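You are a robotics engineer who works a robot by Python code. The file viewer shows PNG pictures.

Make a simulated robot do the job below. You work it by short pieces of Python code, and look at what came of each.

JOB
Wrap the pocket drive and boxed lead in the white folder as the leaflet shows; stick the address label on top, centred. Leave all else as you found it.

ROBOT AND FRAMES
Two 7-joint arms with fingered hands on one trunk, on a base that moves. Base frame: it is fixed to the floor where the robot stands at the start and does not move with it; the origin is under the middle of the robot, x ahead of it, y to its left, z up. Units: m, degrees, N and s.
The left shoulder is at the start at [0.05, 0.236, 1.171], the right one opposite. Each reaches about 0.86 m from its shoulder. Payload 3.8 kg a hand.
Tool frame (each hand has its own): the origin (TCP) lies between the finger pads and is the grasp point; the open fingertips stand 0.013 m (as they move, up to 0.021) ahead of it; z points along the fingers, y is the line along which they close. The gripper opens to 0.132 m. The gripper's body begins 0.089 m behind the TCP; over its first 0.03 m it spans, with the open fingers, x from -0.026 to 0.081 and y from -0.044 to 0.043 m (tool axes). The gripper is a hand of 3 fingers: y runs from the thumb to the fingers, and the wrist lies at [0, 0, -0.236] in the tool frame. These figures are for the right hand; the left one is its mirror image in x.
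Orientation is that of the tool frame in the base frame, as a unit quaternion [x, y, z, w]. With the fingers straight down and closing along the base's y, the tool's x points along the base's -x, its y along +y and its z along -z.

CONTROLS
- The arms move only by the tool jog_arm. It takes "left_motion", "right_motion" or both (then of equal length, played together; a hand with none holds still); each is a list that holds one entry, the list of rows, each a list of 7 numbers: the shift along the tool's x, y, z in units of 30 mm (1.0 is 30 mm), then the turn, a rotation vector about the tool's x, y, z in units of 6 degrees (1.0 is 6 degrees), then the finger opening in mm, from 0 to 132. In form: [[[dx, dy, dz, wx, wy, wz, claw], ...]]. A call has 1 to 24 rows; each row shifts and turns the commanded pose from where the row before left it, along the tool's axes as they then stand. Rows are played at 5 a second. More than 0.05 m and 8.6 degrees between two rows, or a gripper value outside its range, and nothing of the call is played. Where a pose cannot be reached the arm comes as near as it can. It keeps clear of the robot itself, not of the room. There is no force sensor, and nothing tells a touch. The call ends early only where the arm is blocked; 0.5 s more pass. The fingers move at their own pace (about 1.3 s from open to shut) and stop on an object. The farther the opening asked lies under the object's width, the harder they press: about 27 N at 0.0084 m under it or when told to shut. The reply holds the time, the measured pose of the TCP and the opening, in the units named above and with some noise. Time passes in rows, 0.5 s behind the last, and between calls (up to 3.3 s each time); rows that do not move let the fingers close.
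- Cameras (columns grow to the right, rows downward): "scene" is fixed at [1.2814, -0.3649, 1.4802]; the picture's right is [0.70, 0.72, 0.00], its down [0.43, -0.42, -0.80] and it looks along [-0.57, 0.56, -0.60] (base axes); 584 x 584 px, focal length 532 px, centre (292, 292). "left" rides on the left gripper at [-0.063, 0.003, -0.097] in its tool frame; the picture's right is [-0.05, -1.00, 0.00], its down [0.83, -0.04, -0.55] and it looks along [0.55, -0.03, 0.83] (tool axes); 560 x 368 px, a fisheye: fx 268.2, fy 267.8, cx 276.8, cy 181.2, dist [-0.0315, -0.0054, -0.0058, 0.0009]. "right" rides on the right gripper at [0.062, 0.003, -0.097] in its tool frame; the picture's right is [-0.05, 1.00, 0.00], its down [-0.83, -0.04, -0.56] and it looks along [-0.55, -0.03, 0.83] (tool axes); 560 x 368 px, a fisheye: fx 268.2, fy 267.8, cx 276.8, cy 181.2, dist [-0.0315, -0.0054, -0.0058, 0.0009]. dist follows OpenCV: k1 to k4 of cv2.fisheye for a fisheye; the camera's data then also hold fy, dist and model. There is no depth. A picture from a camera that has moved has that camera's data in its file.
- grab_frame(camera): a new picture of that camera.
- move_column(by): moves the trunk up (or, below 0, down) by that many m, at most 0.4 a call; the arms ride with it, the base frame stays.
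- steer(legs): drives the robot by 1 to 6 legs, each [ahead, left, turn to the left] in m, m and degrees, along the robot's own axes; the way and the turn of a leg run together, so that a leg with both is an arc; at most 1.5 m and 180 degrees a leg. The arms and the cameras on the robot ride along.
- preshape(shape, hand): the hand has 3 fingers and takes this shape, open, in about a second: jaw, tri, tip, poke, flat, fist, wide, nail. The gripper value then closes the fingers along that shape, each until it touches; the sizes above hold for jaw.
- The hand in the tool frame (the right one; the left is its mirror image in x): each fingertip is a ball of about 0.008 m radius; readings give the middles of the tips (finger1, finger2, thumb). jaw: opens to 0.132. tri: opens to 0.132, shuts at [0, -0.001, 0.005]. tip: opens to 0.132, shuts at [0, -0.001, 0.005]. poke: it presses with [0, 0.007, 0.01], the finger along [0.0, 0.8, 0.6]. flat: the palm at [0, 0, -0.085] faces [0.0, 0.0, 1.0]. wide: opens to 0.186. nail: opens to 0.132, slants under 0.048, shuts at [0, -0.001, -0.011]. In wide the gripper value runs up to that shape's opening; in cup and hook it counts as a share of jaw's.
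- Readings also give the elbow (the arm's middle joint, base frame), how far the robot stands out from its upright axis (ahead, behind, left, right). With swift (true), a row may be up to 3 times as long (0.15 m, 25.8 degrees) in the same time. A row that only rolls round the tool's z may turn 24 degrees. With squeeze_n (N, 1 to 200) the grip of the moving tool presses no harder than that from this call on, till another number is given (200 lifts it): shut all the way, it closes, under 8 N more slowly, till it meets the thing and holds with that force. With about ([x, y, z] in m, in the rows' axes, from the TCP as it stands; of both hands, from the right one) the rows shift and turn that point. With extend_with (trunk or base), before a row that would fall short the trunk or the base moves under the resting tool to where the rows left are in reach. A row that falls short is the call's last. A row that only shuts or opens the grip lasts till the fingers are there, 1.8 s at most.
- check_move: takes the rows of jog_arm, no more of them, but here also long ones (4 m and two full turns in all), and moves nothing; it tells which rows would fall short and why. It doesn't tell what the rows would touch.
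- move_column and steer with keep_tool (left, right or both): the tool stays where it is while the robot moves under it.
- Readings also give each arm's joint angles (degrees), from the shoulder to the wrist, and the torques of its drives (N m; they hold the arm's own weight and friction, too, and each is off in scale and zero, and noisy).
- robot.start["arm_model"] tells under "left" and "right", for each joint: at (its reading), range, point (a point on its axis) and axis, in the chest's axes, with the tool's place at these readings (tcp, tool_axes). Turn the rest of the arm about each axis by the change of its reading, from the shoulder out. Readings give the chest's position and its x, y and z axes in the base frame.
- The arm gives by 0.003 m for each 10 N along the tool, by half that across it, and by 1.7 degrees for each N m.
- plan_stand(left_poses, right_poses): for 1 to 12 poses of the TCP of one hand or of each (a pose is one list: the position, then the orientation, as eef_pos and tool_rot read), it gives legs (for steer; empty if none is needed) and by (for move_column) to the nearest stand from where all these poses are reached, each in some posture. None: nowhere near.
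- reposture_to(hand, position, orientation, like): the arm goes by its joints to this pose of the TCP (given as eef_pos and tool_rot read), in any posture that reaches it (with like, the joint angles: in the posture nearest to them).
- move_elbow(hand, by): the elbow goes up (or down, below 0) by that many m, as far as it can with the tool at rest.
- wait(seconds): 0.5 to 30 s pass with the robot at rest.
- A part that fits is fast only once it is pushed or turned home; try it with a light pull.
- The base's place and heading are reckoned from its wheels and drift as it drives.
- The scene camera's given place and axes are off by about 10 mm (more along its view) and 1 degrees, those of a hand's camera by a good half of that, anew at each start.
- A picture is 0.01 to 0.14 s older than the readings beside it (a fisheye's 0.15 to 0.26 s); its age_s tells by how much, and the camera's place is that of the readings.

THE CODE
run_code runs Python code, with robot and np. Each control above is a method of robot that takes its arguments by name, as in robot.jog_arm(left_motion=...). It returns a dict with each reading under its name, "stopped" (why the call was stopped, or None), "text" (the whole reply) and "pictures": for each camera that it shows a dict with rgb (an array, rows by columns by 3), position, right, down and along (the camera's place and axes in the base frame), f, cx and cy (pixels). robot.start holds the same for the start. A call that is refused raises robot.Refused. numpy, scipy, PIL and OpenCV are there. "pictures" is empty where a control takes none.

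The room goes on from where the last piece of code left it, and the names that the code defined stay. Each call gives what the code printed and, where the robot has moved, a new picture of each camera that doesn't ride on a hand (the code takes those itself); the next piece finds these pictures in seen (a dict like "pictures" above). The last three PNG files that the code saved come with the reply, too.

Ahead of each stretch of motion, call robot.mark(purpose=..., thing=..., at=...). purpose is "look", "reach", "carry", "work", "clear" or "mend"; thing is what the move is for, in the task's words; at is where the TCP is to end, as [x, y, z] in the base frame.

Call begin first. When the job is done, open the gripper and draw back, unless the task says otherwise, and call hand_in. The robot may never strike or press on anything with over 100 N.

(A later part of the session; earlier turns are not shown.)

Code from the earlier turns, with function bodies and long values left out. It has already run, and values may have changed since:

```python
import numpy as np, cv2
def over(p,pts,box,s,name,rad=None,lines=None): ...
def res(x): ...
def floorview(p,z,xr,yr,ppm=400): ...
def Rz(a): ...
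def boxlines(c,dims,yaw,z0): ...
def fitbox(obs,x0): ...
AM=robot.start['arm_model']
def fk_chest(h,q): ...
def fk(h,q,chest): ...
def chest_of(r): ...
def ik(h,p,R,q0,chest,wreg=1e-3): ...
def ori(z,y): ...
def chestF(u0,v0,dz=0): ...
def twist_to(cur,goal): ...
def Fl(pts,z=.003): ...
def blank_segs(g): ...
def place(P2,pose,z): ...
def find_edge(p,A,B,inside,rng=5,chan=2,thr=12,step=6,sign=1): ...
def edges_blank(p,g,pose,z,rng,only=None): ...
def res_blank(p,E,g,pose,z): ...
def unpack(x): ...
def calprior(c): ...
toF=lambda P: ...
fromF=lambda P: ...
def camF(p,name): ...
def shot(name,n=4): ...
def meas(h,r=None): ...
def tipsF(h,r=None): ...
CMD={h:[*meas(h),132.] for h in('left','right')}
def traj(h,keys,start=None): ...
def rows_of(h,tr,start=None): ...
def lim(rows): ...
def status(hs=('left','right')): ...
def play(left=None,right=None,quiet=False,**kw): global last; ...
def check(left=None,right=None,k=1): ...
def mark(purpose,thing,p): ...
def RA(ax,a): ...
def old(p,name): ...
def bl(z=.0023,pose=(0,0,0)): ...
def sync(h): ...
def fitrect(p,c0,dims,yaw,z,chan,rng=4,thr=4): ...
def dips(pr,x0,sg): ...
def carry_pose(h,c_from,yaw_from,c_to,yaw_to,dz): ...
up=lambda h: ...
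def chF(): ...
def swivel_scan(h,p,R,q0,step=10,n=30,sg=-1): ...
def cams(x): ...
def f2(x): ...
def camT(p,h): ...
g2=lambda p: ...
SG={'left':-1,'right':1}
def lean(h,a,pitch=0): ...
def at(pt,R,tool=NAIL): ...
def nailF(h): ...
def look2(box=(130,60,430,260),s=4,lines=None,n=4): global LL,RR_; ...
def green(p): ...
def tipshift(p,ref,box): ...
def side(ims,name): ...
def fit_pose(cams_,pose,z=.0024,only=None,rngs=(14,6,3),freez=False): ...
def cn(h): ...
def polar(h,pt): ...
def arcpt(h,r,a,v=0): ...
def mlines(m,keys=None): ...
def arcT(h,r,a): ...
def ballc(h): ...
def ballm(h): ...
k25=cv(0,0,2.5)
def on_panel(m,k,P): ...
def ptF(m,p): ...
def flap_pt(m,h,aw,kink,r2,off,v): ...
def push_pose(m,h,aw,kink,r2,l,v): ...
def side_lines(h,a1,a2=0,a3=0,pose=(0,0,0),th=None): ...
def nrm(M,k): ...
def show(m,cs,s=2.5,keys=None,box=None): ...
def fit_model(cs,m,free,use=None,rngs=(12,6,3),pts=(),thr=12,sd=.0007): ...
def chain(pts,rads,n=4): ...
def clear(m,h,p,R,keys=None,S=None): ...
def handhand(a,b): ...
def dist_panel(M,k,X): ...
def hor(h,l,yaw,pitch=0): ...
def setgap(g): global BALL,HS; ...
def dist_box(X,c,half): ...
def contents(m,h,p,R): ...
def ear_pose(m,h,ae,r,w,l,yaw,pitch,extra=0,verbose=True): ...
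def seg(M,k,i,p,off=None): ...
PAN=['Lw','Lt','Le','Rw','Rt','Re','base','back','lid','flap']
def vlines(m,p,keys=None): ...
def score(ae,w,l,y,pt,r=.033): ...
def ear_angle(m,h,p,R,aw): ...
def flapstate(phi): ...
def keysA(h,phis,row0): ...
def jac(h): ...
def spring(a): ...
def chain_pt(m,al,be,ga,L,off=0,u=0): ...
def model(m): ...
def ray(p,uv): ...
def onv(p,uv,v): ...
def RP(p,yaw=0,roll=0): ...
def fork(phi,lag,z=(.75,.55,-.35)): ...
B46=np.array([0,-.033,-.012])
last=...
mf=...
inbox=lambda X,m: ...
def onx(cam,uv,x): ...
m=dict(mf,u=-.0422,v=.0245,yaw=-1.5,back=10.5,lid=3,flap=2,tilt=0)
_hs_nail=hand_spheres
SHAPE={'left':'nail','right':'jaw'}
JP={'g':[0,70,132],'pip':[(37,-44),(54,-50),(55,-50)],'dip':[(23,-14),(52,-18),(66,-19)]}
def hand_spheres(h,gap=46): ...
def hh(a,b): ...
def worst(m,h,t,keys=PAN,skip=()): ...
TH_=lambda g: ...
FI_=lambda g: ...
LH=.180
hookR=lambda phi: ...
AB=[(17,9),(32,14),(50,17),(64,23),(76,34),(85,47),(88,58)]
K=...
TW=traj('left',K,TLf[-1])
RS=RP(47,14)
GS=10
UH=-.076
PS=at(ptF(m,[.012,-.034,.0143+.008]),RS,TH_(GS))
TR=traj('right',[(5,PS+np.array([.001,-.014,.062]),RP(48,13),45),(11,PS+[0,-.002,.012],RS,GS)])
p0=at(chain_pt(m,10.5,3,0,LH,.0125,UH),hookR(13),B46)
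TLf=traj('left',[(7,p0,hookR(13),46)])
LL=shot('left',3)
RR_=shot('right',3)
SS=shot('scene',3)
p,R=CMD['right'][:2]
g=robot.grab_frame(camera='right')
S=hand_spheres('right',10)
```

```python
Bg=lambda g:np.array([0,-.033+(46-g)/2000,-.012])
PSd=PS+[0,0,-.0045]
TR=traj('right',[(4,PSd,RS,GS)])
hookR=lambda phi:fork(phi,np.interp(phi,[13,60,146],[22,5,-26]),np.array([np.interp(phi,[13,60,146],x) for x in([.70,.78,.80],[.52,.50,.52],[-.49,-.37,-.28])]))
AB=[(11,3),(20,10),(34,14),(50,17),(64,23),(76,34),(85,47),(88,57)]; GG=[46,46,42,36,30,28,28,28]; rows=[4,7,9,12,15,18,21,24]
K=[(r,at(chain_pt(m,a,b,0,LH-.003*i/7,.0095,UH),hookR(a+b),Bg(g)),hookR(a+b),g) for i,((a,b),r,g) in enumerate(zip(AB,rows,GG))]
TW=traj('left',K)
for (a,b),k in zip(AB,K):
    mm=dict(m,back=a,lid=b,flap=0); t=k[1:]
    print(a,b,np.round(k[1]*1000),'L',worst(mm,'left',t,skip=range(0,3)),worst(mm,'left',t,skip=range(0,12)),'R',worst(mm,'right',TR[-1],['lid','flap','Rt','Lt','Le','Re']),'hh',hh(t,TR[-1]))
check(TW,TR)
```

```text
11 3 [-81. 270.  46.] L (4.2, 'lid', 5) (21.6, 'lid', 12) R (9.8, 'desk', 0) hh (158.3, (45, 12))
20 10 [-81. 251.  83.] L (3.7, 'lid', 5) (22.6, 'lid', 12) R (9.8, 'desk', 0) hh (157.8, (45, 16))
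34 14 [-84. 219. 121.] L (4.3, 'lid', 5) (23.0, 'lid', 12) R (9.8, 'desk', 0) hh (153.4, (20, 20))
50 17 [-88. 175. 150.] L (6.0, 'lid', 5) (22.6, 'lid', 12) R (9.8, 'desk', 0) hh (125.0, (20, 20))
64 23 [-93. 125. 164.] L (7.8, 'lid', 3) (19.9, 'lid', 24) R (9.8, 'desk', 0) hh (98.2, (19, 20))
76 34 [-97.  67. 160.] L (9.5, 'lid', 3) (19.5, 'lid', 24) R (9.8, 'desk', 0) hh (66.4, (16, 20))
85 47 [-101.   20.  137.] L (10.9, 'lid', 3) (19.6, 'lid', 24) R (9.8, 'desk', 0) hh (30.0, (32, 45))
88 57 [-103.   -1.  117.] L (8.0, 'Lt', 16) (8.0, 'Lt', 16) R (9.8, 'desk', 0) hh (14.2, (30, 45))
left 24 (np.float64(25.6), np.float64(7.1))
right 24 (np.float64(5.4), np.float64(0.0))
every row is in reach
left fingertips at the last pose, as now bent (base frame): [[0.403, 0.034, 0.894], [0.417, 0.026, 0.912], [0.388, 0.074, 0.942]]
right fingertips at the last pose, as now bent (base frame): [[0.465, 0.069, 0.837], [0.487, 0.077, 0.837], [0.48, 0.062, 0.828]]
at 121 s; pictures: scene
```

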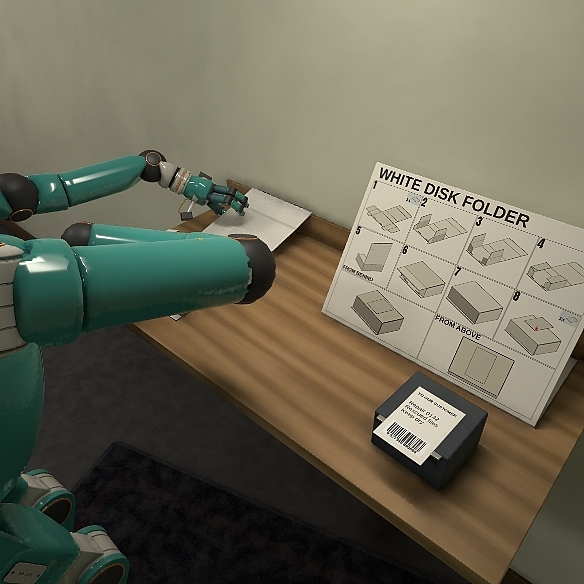

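```python
K2=[(r,)+k[1:] for r,k in zip([4,7,9,12,15,18,22],K[:7])]
TW=traj('left',K2); tq0={h:np.array(last[h+'_joint torques']) for h in SG}
mark('work','back wall and lid of the white folder',TW[-1][0])
ok=play(TW,TR)
LL=shot('left',3); RR_=shot('right',3); SS=shot('scene',3)
mm=dict(m,back=85,lid=47,flap=0)
show(mm,[LL,RR_]); over(g2(SS),None,(80,120,330,340),5,'c.png',lines=vlines(mm,SS))
def force(h,tq):
    dt=np.array(last[h+'_joint torques'])-tq; J=jac(h); w=np.array([.3,.3,.4,.5,2,2,2]); return np.round(np.linalg.lstsq(J*w[:,None],dt*w,rcond=None)[0],1)
print(force('right',tq0['right']))
```

```text
["left joints allow a turn about the tool's z of: [200.0, -340.0]", "right joints allow a turn about the tool's z of: [140.0, -360.0]"]
t 126.1 chest [   9. -445.  356.]
left TCP [-99.9  19.6 138.6] err [ 1.  -0.1  1.6] [ 0.  -0.1 -0.1] gap 0.0289 q [21.0, 50.6, -13.2, 122.7, 80.4, -37.3, -150.0] elb [-469. -332.  144.]
    tips [[-107.8, 0.1, 120.7], [-96.8, -7.2, 140.5], [-117.1, 32.6, 153.8]] tq [5.05, 11.66, 3.31, 3.22, 0.37, 0.2, -0.13]
right TCP [-32.4  -2.4  37.8] err [0.1 0.9 7. ] [0.1 0.4 0.1] gap 0.009 q [82.3, 27.4, -87.6, 116.9, 17.8, -88.3, 99.4] elb [ 294. -106.  253.]
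    tips [[-46.6, 7.4, 43.8], [-23.7, 12.4, 44.2], [-31.6, -9.0, 24.8]] tq [5.99, 2.76, 0.36, 1.02, 1.3, 0.21, -0.1]
[ -0.6   2.6 -12.1]
at 126 s; pictures: scene, a.png, b.png, c.png
```

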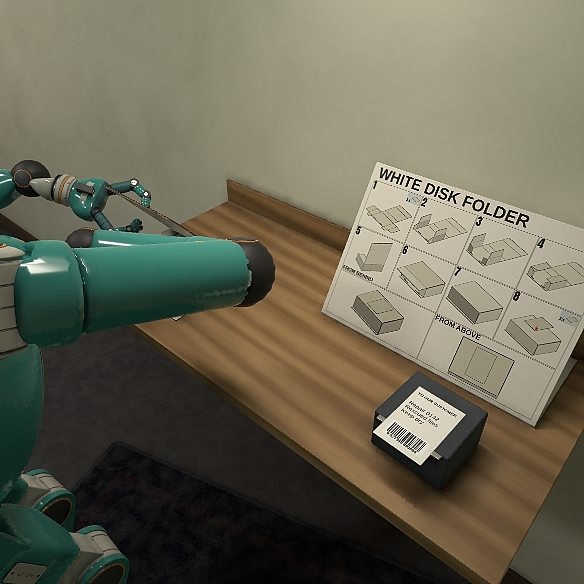

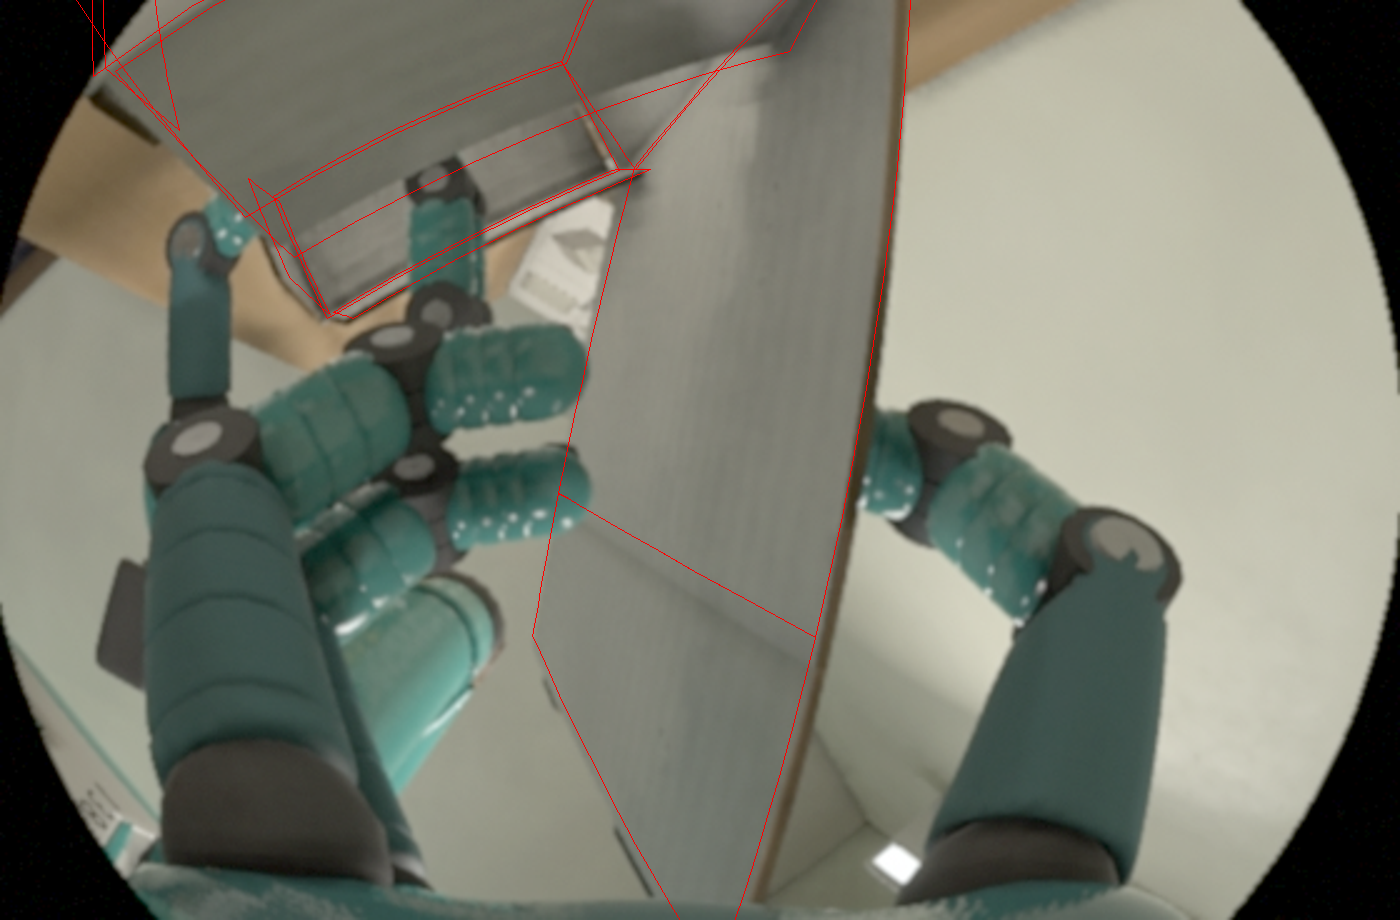

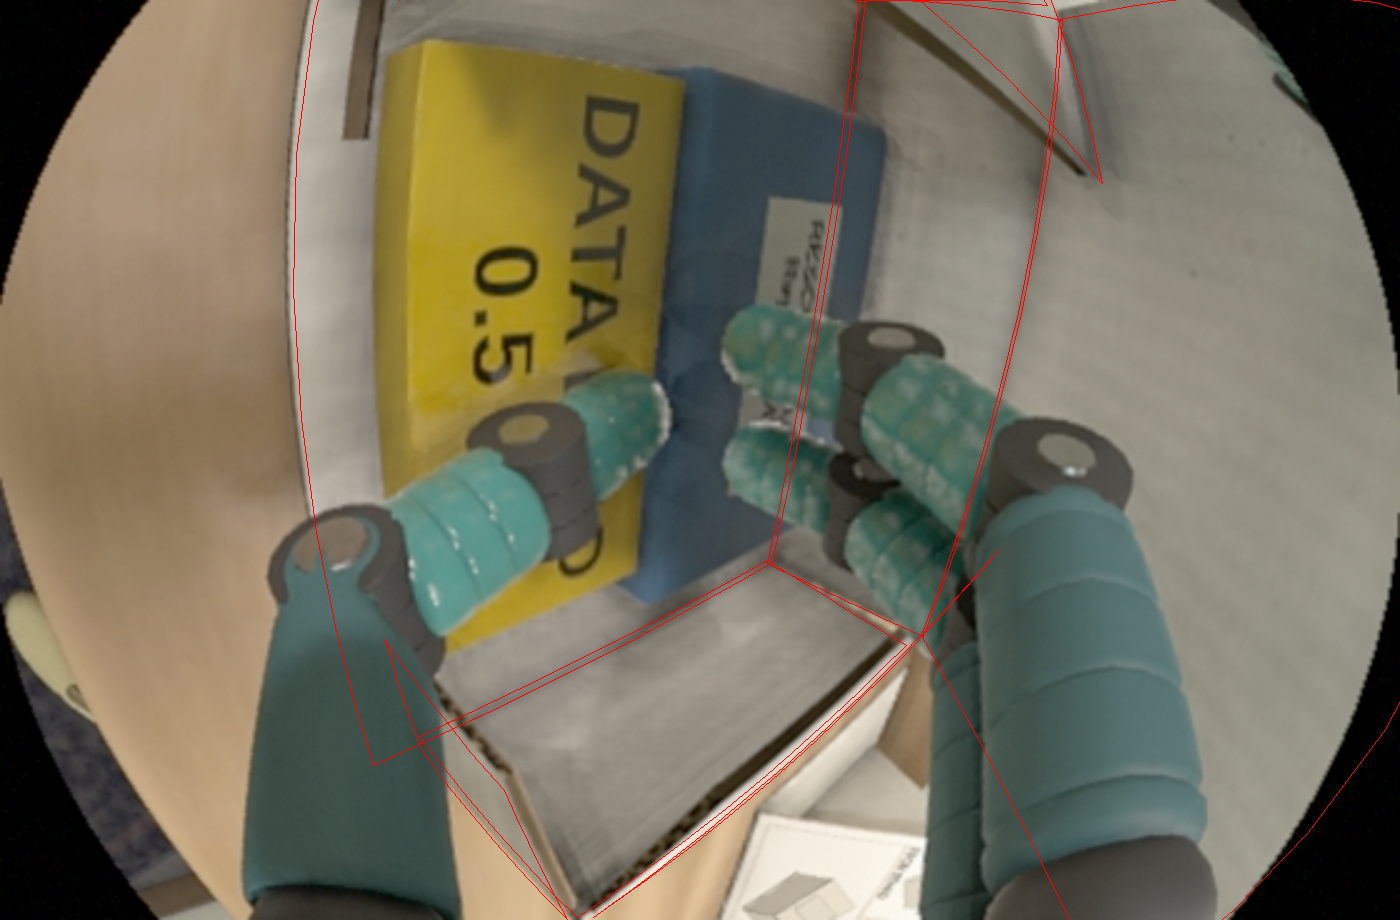

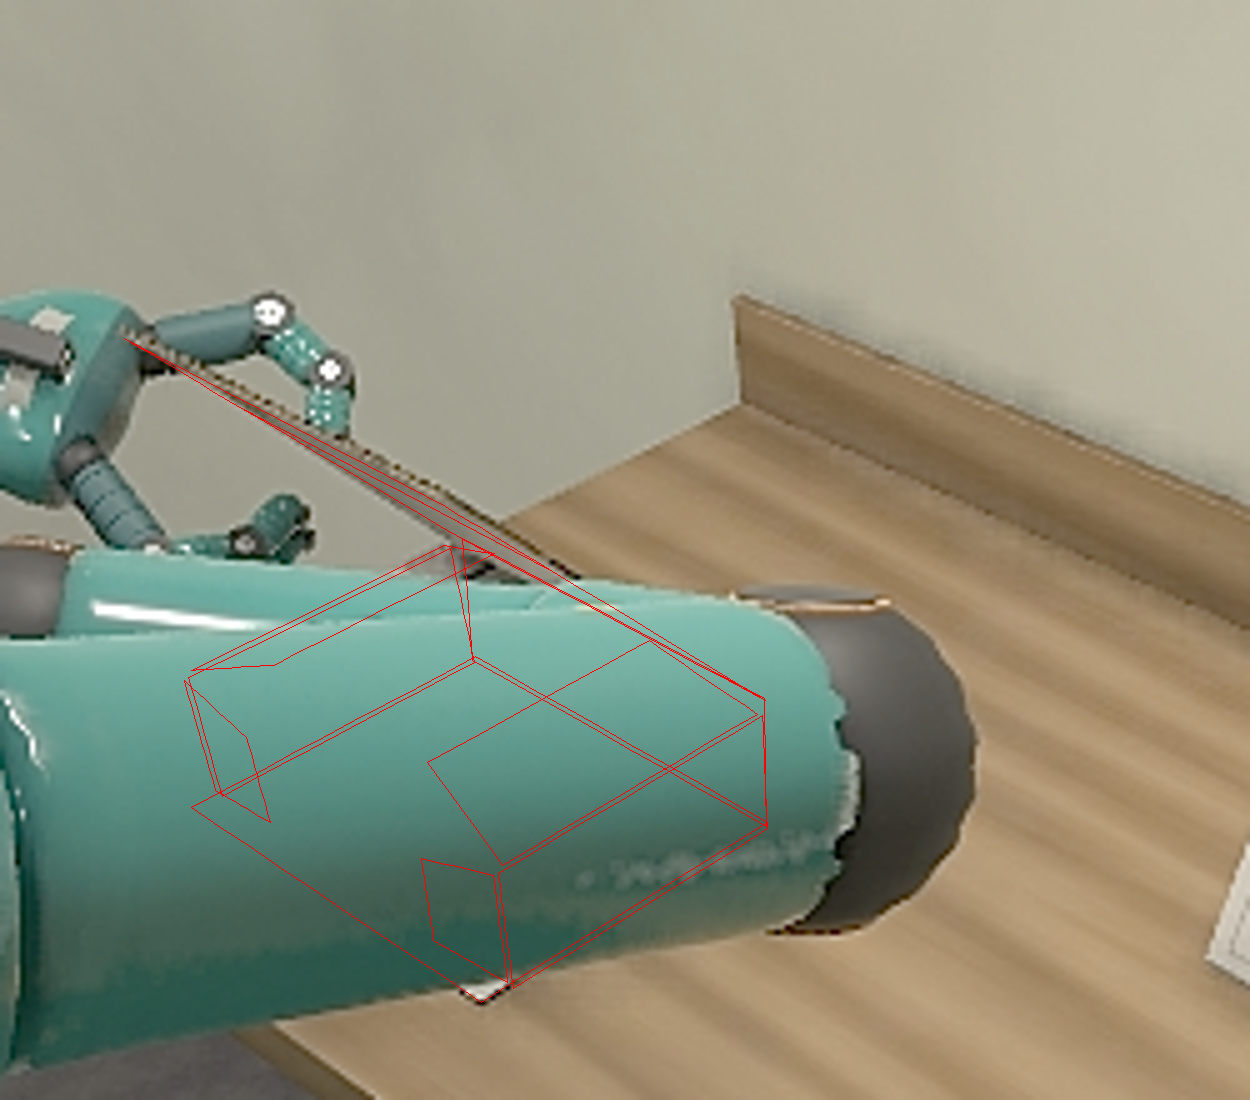

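```python
pts=[(0,'flap',2,k25(533,636)),(0,'Rt',1,k25(349,321)),(1,'Lt',2,k25(1085,172))]
mf=fit_model([LL,RR_],dict(m,back=88,lid=43,flap=0,Lt=76,Rt=78),['u','v','yaw','back','lid','flap','Lt','Rt','Lw','Rw'],use={'base':[0],'lid':[1,3],'flap':[1,2,3],'Rt':[1],'Lt':[1]},pts=pts,rngs=(5,3,3),sd=.0015,thr=8)
show(mf,[LL,RR_])
M=model(mf); print(np.round(M['flap']*1000,1),np.round(M['lid']*1000,1))
b=CMD['left'][0]+CMD['left'][1]@Bg(28); H=(M['lid'][0]+M['lid'][1])/2; d=(M['lid'][3]-M['lid'][0])/.1418; print('hook r',(b-H)@d,'off',np.linalg.norm(np.cross(b-M['lid'][0],d)[0]))
print(AM['left']['range'],AM['right']['range'])
```

```text
{'u': -43.1, 'v': 23.3, 'yaw': -1.2, 'back': 90.3, 'lid': 39.2, 'flap': 1.6, 'Lt': 77.2, 'Rt': 85.1, 'Lw': 85.2, 'Rw': 78.6} n 179 res 0.1 [-0.2  0.8 -0.9  0.2 -0.8  1. ]
[[-140.4    5.7  170.5]
 [  53.4    1.6  170.5]
 [  52.6  -37.9  215.9]
 [-141.2  -33.9  215.9]] [[-138.5   96.    61.2]
 [  55.3   91.9   61.2]
 [  53.4    1.6  170.5]
 [-140.4    5.7  170.5]]
hook r 0.11043701954674451 off 0.00978759541048118
[[-66.0, 170.0], [-23.0, 147.0], [-147.0, 147.0], [2.0, 144.0], [-164.0, 164.0], [-115.0, 115.0], [-172.0, 172.0]] [[-66.0, 170.0], [-23.0, 147.0], [-147.0, 147.0], [2.0, 144.0], [-164.0, 164.0], [-115.0, 115.0], [-172.0, 172.0]]
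at 126 s; pictures: a.png, b.png
```

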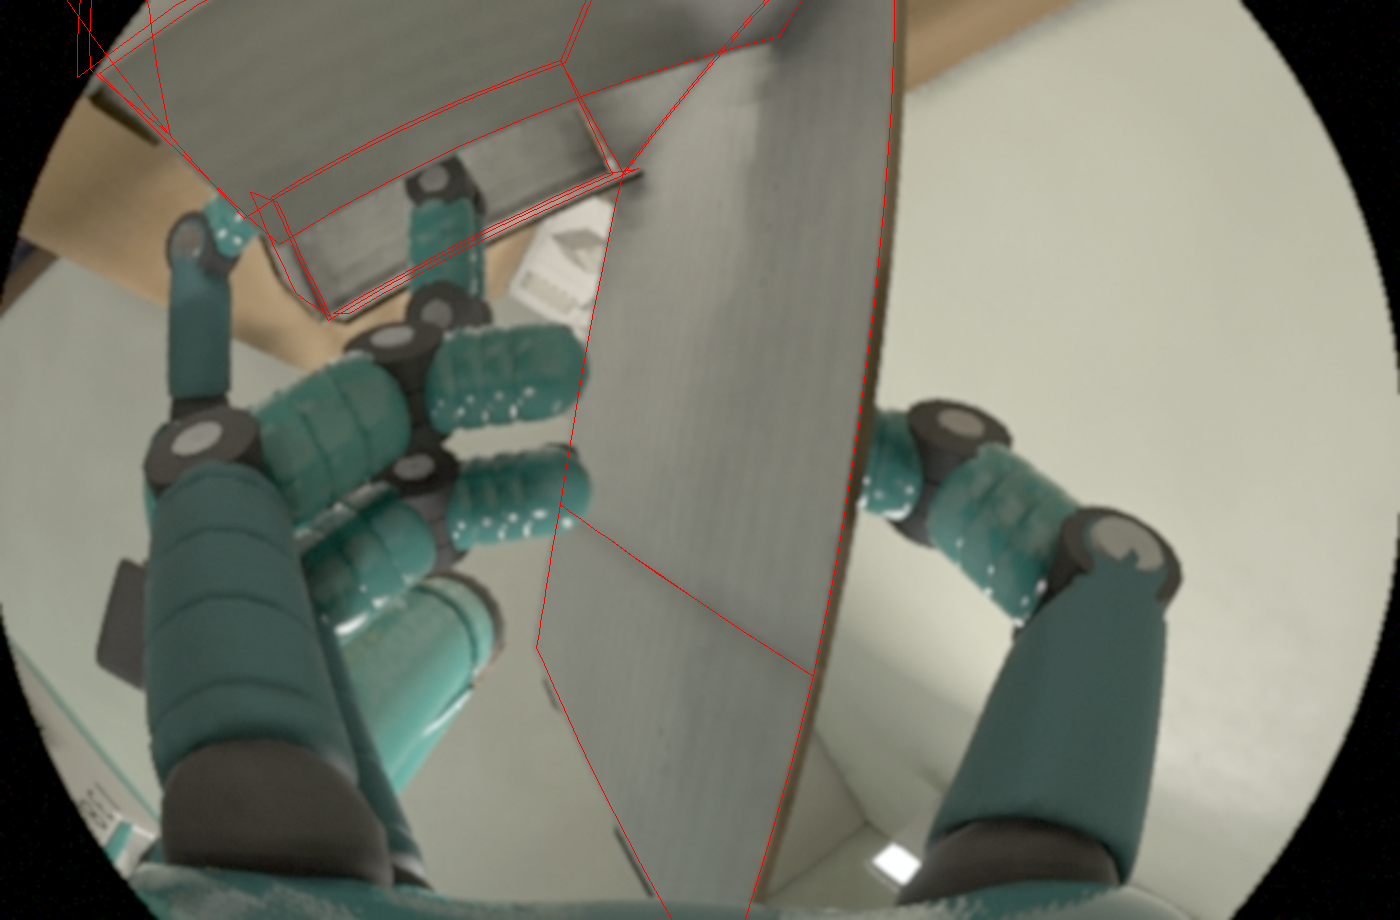

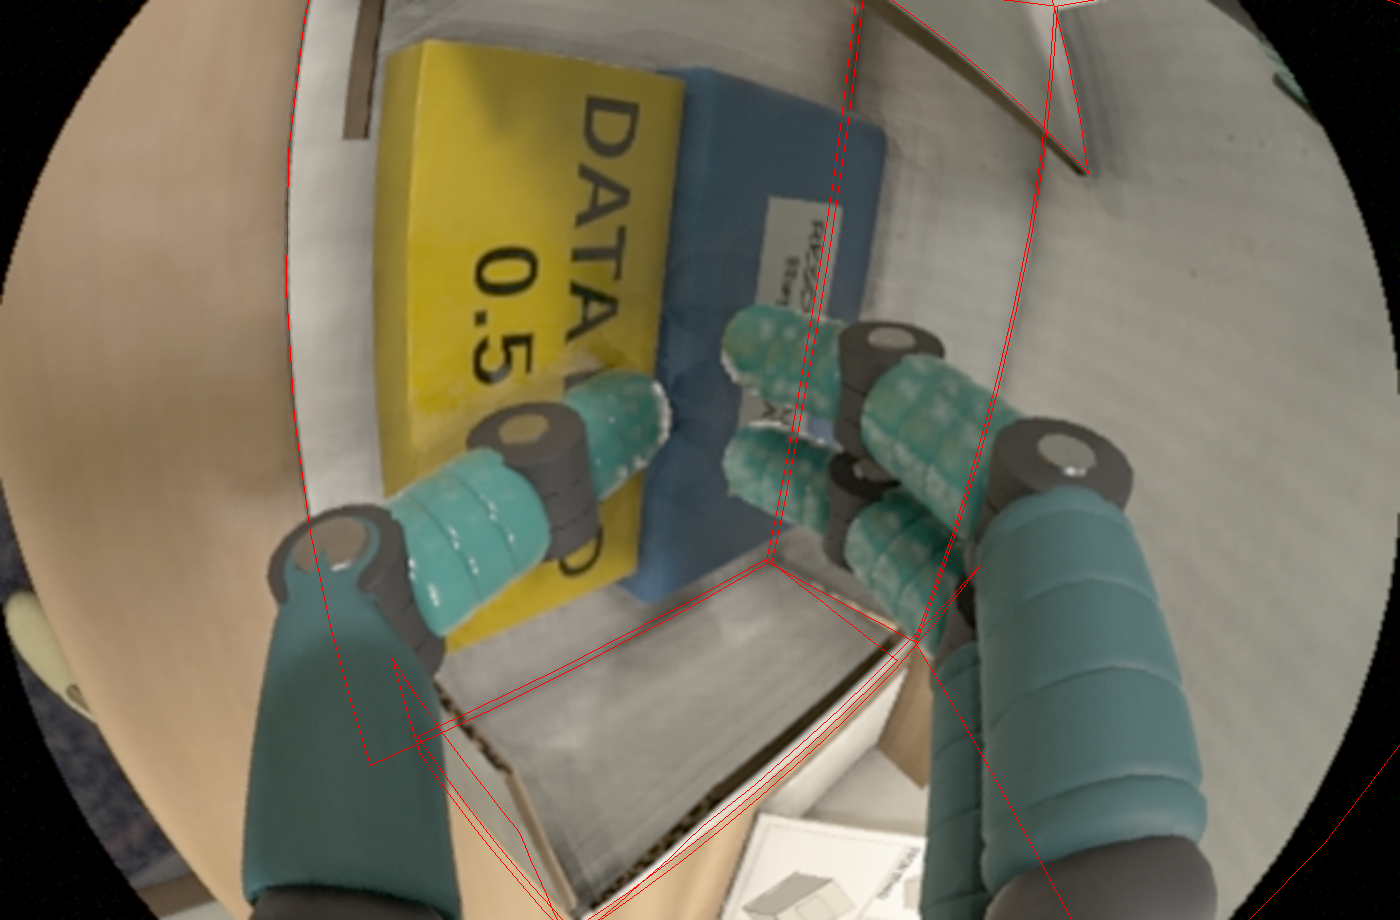

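```python
m=dict(m,u=-.0428,v=.0236,yaw=-1.3,back=90,lid=39.5,flap=1,Lt=74,Rt=76,Lw=87,Rw=87)
GF=50; UP=-.015
def thumb_on_flap(al,be,ga,r3,pitch,gap=GF,extra=0,yaw=10,u=UP):
    R=RP(pitch,yaw); return at(chain_pt(m,al,be,ga,.0624+.1418+r3,.0095+extra,u),R,TH_(gap)),R,gap
hk=lambda b,a=89.5:(at(chain_pt(m,a,b,0,.0624+.1105-.008*np.radians(b-39.5)*.3,.0095,UH),hookR(a+b),Bg(28)),hookR(a+b),28)
print(np.round((hk(40,90)[0]-CMD['left'][0])*1000,1))
KL=[(4,)+hk(49),(8,)+hk(52),(12,)+hk(58)]
p0=CMD['right'][0]
KR=[(2,None,None,None),(4,p0+[.001,-.008,.017],RP(49,14),12),(8,np.array([-.025,-.085,.062]),RP(44,14),20),(12,np.array([-.030,-.135,.135]),RP(28,13),34),(16,np.array([-.045,-.110,.222]),RP(18,11),GF),
    (20,)+thumb_on_flap(89.5,58,1,.047,18,extra=.010),(24,)+thumb_on_flap(89.5,60.5,9,.046,19)]
TL=traj('left',KL); TR=traj('right',KR); TL+=[TL[-1]]*(len(TR)-len(TL))
for i,(a,b) in enumerate(zip(TL,TR)):
    be=np.interp(i+1,[0,4,8,12],[39.5,49,52,58]); mm=dict(m,lid=be)
    print(i+1,round(be),'R',worst(mm,'right',b),contents(mm,'right',*b[:2]) if i<9 else '','L',worst(mm,'left',a,skip=range(4)),hh(a,b))
check(TL,TR)
```

```text
[-0.4 -0.5 -0.5]
1 42 R (9.5, 'base', 0) -7.8 L (16.0, 'lid', 4) (27.7, (32, 45))
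2 44 R (9.5, 'base', 0) -7.8 L (15.7, 'lid', 4) (24.5, (32, 45))
3 47 R (15.4, 'Rt', 29) -1.9 L (15.2, 'lid', 4) (22.6, (32, 45))
4 49 R (16.3, 'Rt', 28) 8.4 L (16.3, 'lid', 4) (25.5, (32, 45))
5 50 R (15.2, 'Rt', 27) 18.6 L (15.3, 'Lt', 16) (34.0, (32, 45))
6 50 R (13.2, 'Rt', 26) 33.4 L (14.3, 'Lt', 16) (44.1, (28, 19))
7 51 R (18.5, 'Rt', 25) 53.7 L (13.3, 'Lt', 16) (49.2, (28, 17))
8 52 R (31.5, 'Rt', 24) 72.0 L (11.9, 'Lt', 16) (54.4, (28, 16))
9 54 R (40.6, 'flap', 32) 88.1 L (9.5, 'Lt', 16) (58.8, (28, 16))
10 55 R (29.9, 'flap', 32)  L (6.5, 'Lt', 16) (64.6, (28, 12))
11 56 R (26.2, 'flap', 30)  L (3.8, 'Lt', 16) (71.8, (29, 12))
12 58 R (20.4, 'flap', 28)  L (2.6, 'Lt', 16) (79.9, (30, 12))
13 58 R (18.3, 'flap', 24)  L (2.6, 'Lt', 16) (89.4, (30, 12))
14 58 R (24.9, 'flap', 24)  L (2.6, 'Lt', 16) (104.4, (29, 12))
15 58 R (42.6, 'flap', 24)  L (2.6, 'Lt', 16) (118.0, (25, 12))
16 58 R (51.4, 'flap', 24)  L (2.6, 'Lt', 16) (120.7, (24, 12))
17 58 R (49.6, 'flap', 0)  L (2.6, 'Lt', 16) (110.1, (24, 12))
18 58 R (23.9, 'flap', 0)  L (2.6, 'Lt', 16) (88.5, (4, 12))
19 58 R (12.8, 'flap', 0)  L (2.6, 'Lt', 16) (68.1, (4, 12))
20 58 R (12.0, 'flap', 0)  L (2.6, 'Lt', 16) (58.2, (4, 12))
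21 58 R (5.4, 'flap', 0)  L (2.6, 'Lt', 16) (53.8, (4, 12))
22 58 R (-2.3, 'flap', 0)  L (2.6, 'Lt', 16) (50.4, (4, 12))
23 58 R (-9.1, 'flap', 0)  L (2.6, 'Lt', 16) (48.5, (3, 12))
24 58 R (-9.2, 'flap', 2)  L (2.6, 'Lt', 16) (47.9, (2, 12))
left 24 (np.float64(5.3), np.float64(1.2))
right 24 (np.float64(31.0), np.float64(4.7))
right hand would fall short: row 7, 8, 9, 10, 11, 12, 13, 14, 15 (row 7: the arm would meet the robot's body; short by 0.01 m and 1.0 degrees; another posture of the arm reaches the last pose; with extend_with the robot looks for a place from which the rows are in reach)
left fingertips at the last pose, as now bent (base frame): [[0.399, 0.04, 0.892], [0.413, 0.031, 0.909], [0.391, 0.066, 0.929]]
right fingertips at the last pose, as now bent (base frame): [[0.436, 0.04, 0.975], [0.459, 0.046, 0.975], [0.454, 0.018, 0.967]]
at 126 s; pictures: scene
```

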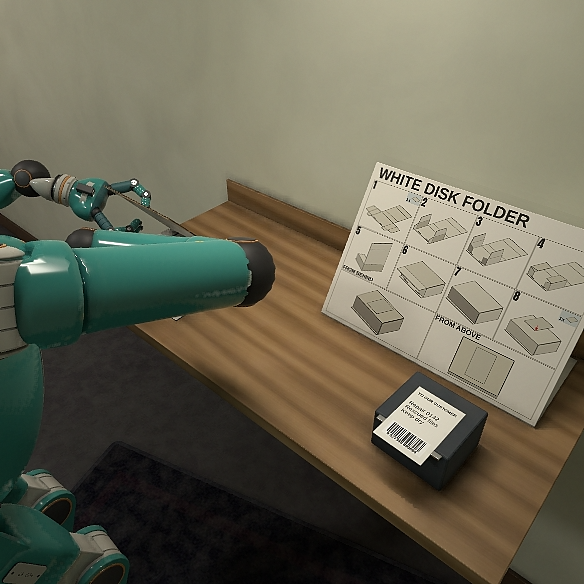

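```python
KL=[(4,)+hk(48),(9,)+hk(50),(13,)+hk(57)]
KR=[(2,None,None,None),(4,p0+[.001,-.007,.017],RP(46,15),12),(8,np.array([-.022,-.072,.062]),RP(31,18),18),(12,np.array([-.022,-.122,.135]),RP(19,20),32),(16,np.array([-.042,-.100,.220]),RP(17,13),GF),
    (20,)+thumb_on_flap(89.5,57,1,.047,18,extra=.009),(24,)+thumb_on_flap(89.5,59.5,9,.046,19)]
TL=traj('left',KL); TR=traj('right',KR); TL+=[TL[-1]]*(len(TR)-len(TL))
for i,(a,b) in enumerate(zip(TL,TR)):
    be=np.interp(i+1,[0,4,9,13],[39.5,48,50,57]); mm=dict(m,lid=be)
    print(i+1,round(be),'R',worst(mm,'right',b),'L',worst(mm,'left',a,skip=range(4)),hh(a,b))
check(TL,TR)
```

```text
1 42 R (9.5, 'base', 0) L (15.7, 'lid', 4) (27.9, (32, 45))
2 44 R (9.5, 'base', 0) L (15.3, 'lid', 4) (24.9, (32, 45))
3 46 R (15.6, 'Rt', 29) L (14.9, 'lid', 4) (22.0, (31, 45))
4 48 R (16.8, 'Rt', 28) L (16.3, 'lid', 4) (24.2, (32, 45))
5 48 R (15.6, 'Rt', 27) L (16.0, 'lid', 4) (31.1, (32, 45))
6 49 R (13.0, 'Rt', 26) L (16.2, 'lid', 4) (42.4, (32, 45))
7 49 R (11.1, 'Rt', 26) L (16.4, 'lid', 4) (45.7, (28, 19))
8 50 R (18.5, 'Rt', 25) L (16.0, 'Lt', 16) (48.6, (28, 18))
9 50 R (30.9, 'flap', 35) L (15.2, 'Lt', 16) (51.4, (28, 17))
10 52 R (21.6, 'flap', 33) L (12.8, 'Lt', 16) (56.8, (28, 16))
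11 54 R (10.5, 'flap', 32) L (9.1, 'Lt', 16) (66.4, (28, 13))
12 55 R (8.8, 'flap', 30) L (5.8, 'Lt', 16) (74.4, (29, 12))
13 57 R (5.2, 'flap', 26) L (4.2, 'Lt', 16) (84.1, (28, 12))
14 57 R (14.2, 'flap', 24) L (4.2, 'Lt', 16) (98.4, (27, 12))
15 57 R (36.0, 'flap', 24) L (4.2, 'Lt', 16) (111.0, (24, 12))
16 57 R (46.0, 'flap', 12) L (4.2, 'Lt', 16) (114.0, (24, 12))
17 57 R (42.3, 'flap', 0) L (4.2, 'Lt', 16) (104.9, (24, 12))
18 57 R (19.7, 'flap', 0) L (4.2, 'Lt', 16) (85.6, (4, 12))
19 57 R (11.5, 'flap', 0) L (4.2, 'Lt', 16) (67.5, (4, 12))
20 57 R (11.0, 'flap', 0) L (4.2, 'Lt', 16) (58.6, (4, 12))
21 57 R (4.8, 'flap', 0) L (4.2, 'Lt', 16) (54.5, (4, 12))
22 57 R (-2.6, 'flap', 0) L (4.2, 'Lt', 16) (51.3, (4, 12))
23 57 R (-9.2, 'flap', 0) L (4.2, 'Lt', 16) (49.4, (3, 12))
24 57 R (-9.1, 'flap', 2) L (4.2, 'Lt', 16) (48.8, (3, 12))
left 24 (np.float64(4.7), np.float64(1.3))
right 24 (np.float64(28.9), np.float64(4.8))
every row is in reach
left fingertips at the last pose, as now bent (base frame): [[0.4, 0.04, 0.894], [0.413, 0.032, 0.912], [0.391, 0.067, 0.931]]
right fingertips at the last pose, as now bent (base frame): [[0.435, 0.041, 0.977], [0.458, 0.048, 0.977], [0.454, 0.02, 0.97]]
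at 126 s; pictures: scene
```

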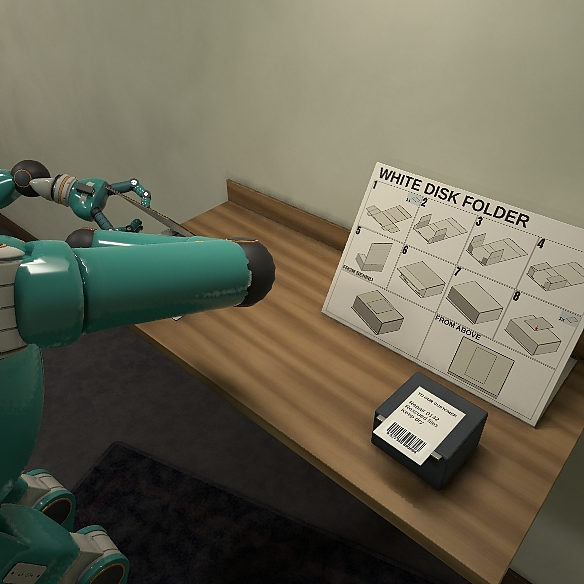

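```python
KL=[(4,)+hk(48),(9,)+hk(50),(15,)+hk(51.5),(20,)+hk(56)]
KR=[(2,None,None,None),(4,p0+[.001,-.007,.017],RP(46,15),12),(8,np.array([-.024,-.072,.062]),RP(31,18),14),(12,np.array([-.024,-.126,.140]),RP(18,20),20),(16,np.array([-.042,-.098,.232]),RP(17,13),44),
    (21,)+thumb_on_flap(89.5,56,1,.047,18,extra=.010)]
TL=traj('left',KL); TR=traj('right',KR); TL+=[TL[-1]]*(len(TR)-len(TL))
print([worst(dict(m,lid=np.interp(i+1,[0,4,9,15,20],[39.5,48,50,51.5,56])),'right',b)[:2] for i,b in enumerate(TR)])
r=robot.check_move(left_motion=[rows_of('left',TL)],right_motion=[rows_of('right',TR)])['text']; print(r)
if 'every row is in reach' in r:
    mark('reach','front flap of the white folder',TR[-1][0])
    ok=play(TL,TR)
    LL=shot('left',3); RR_=shot('right',3); SS=shot('scene',3)
    mm=dict(m,back=89.5,lid=56)
    show(mm,[LL,RR_]); over(g2(SS),None,(60,140,310,360),5,'c.png',lines=vlines(mm,SS))
```

```text
[(9.5, 'base'), (9.5, 'base'), (15.6, 'Rt'), (16.8, 'Rt'), (15.8, 'Rt'), (13.9, 'Rt'), (12.6, 'Rt'), (20.5, 'Rt'), (31.3, 'flap'), (28.2, 'flap'), (23.2, 'flap'), (24.0, 'flap'), (21.0, 'flap'), (20.9, 'flap'), (32.8, 'flap'), (43.7, 'flap'), (44.7, 'flap'), (30.1, 'flap'), (13.5, 'flap'), (12.1, 'flap'), (12.0, 'flap')]
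every row is in reach
left fingertips at the last pose, as now bent (base frame): [[0.4, 0.041, 0.896], [0.413, 0.033, 0.914], [0.39, 0.068, 0.933]]
right fingertips at the last pose, as now bent (base frame): [[0.434, 0.057, 1.0], [0.457, 0.063, 1.0], [0.452, 0.035, 0.993]]
["left joints allow a turn about the tool's z of: [10.0, -350.0]", "right joints allow a turn about the tool's z of: [90.0, -260.0]"]
t 130.8 chest [   8. -446.  357.]
left TCP [-104.1    0.6  112.7] err [-0.8  0.8 -0.4] [-0.3  0.   0.3] gap 0.0283 q [15.6, 50.7, -14.8, 123.6, 80.7, -32.9, -161.7] elb [-467. -359.  138.]
    tips [[-113.5, -16.5, 93.3], [-101.7, -26.2, 111.4], [-119.4, 12.9, 130.5]] tq [4.29, 11.11, 3.55, 2.44, 0.04, 0.27, -0.01]
right TCP [-63.9 -18.2 197.9] err [ 0.3  0.9 -0.1] [-0.2  0.1  0. ] gap 0.0484 q [106.1, 26.3, -67.9, 101.9, 77.0, -94.0, 86.7] elb [246. -83. 394.]
    tips [[-80.6, 12.0, 202.4], [-57.0, 16.4, 202.2], [-59.3, -49.4, 183.6]] tq [11.04, 5.34, 4.85, -0.06, -0.15, 0.2, -0.07]
at 131 s; pictures: scene, a.png, b.png, c.png
```

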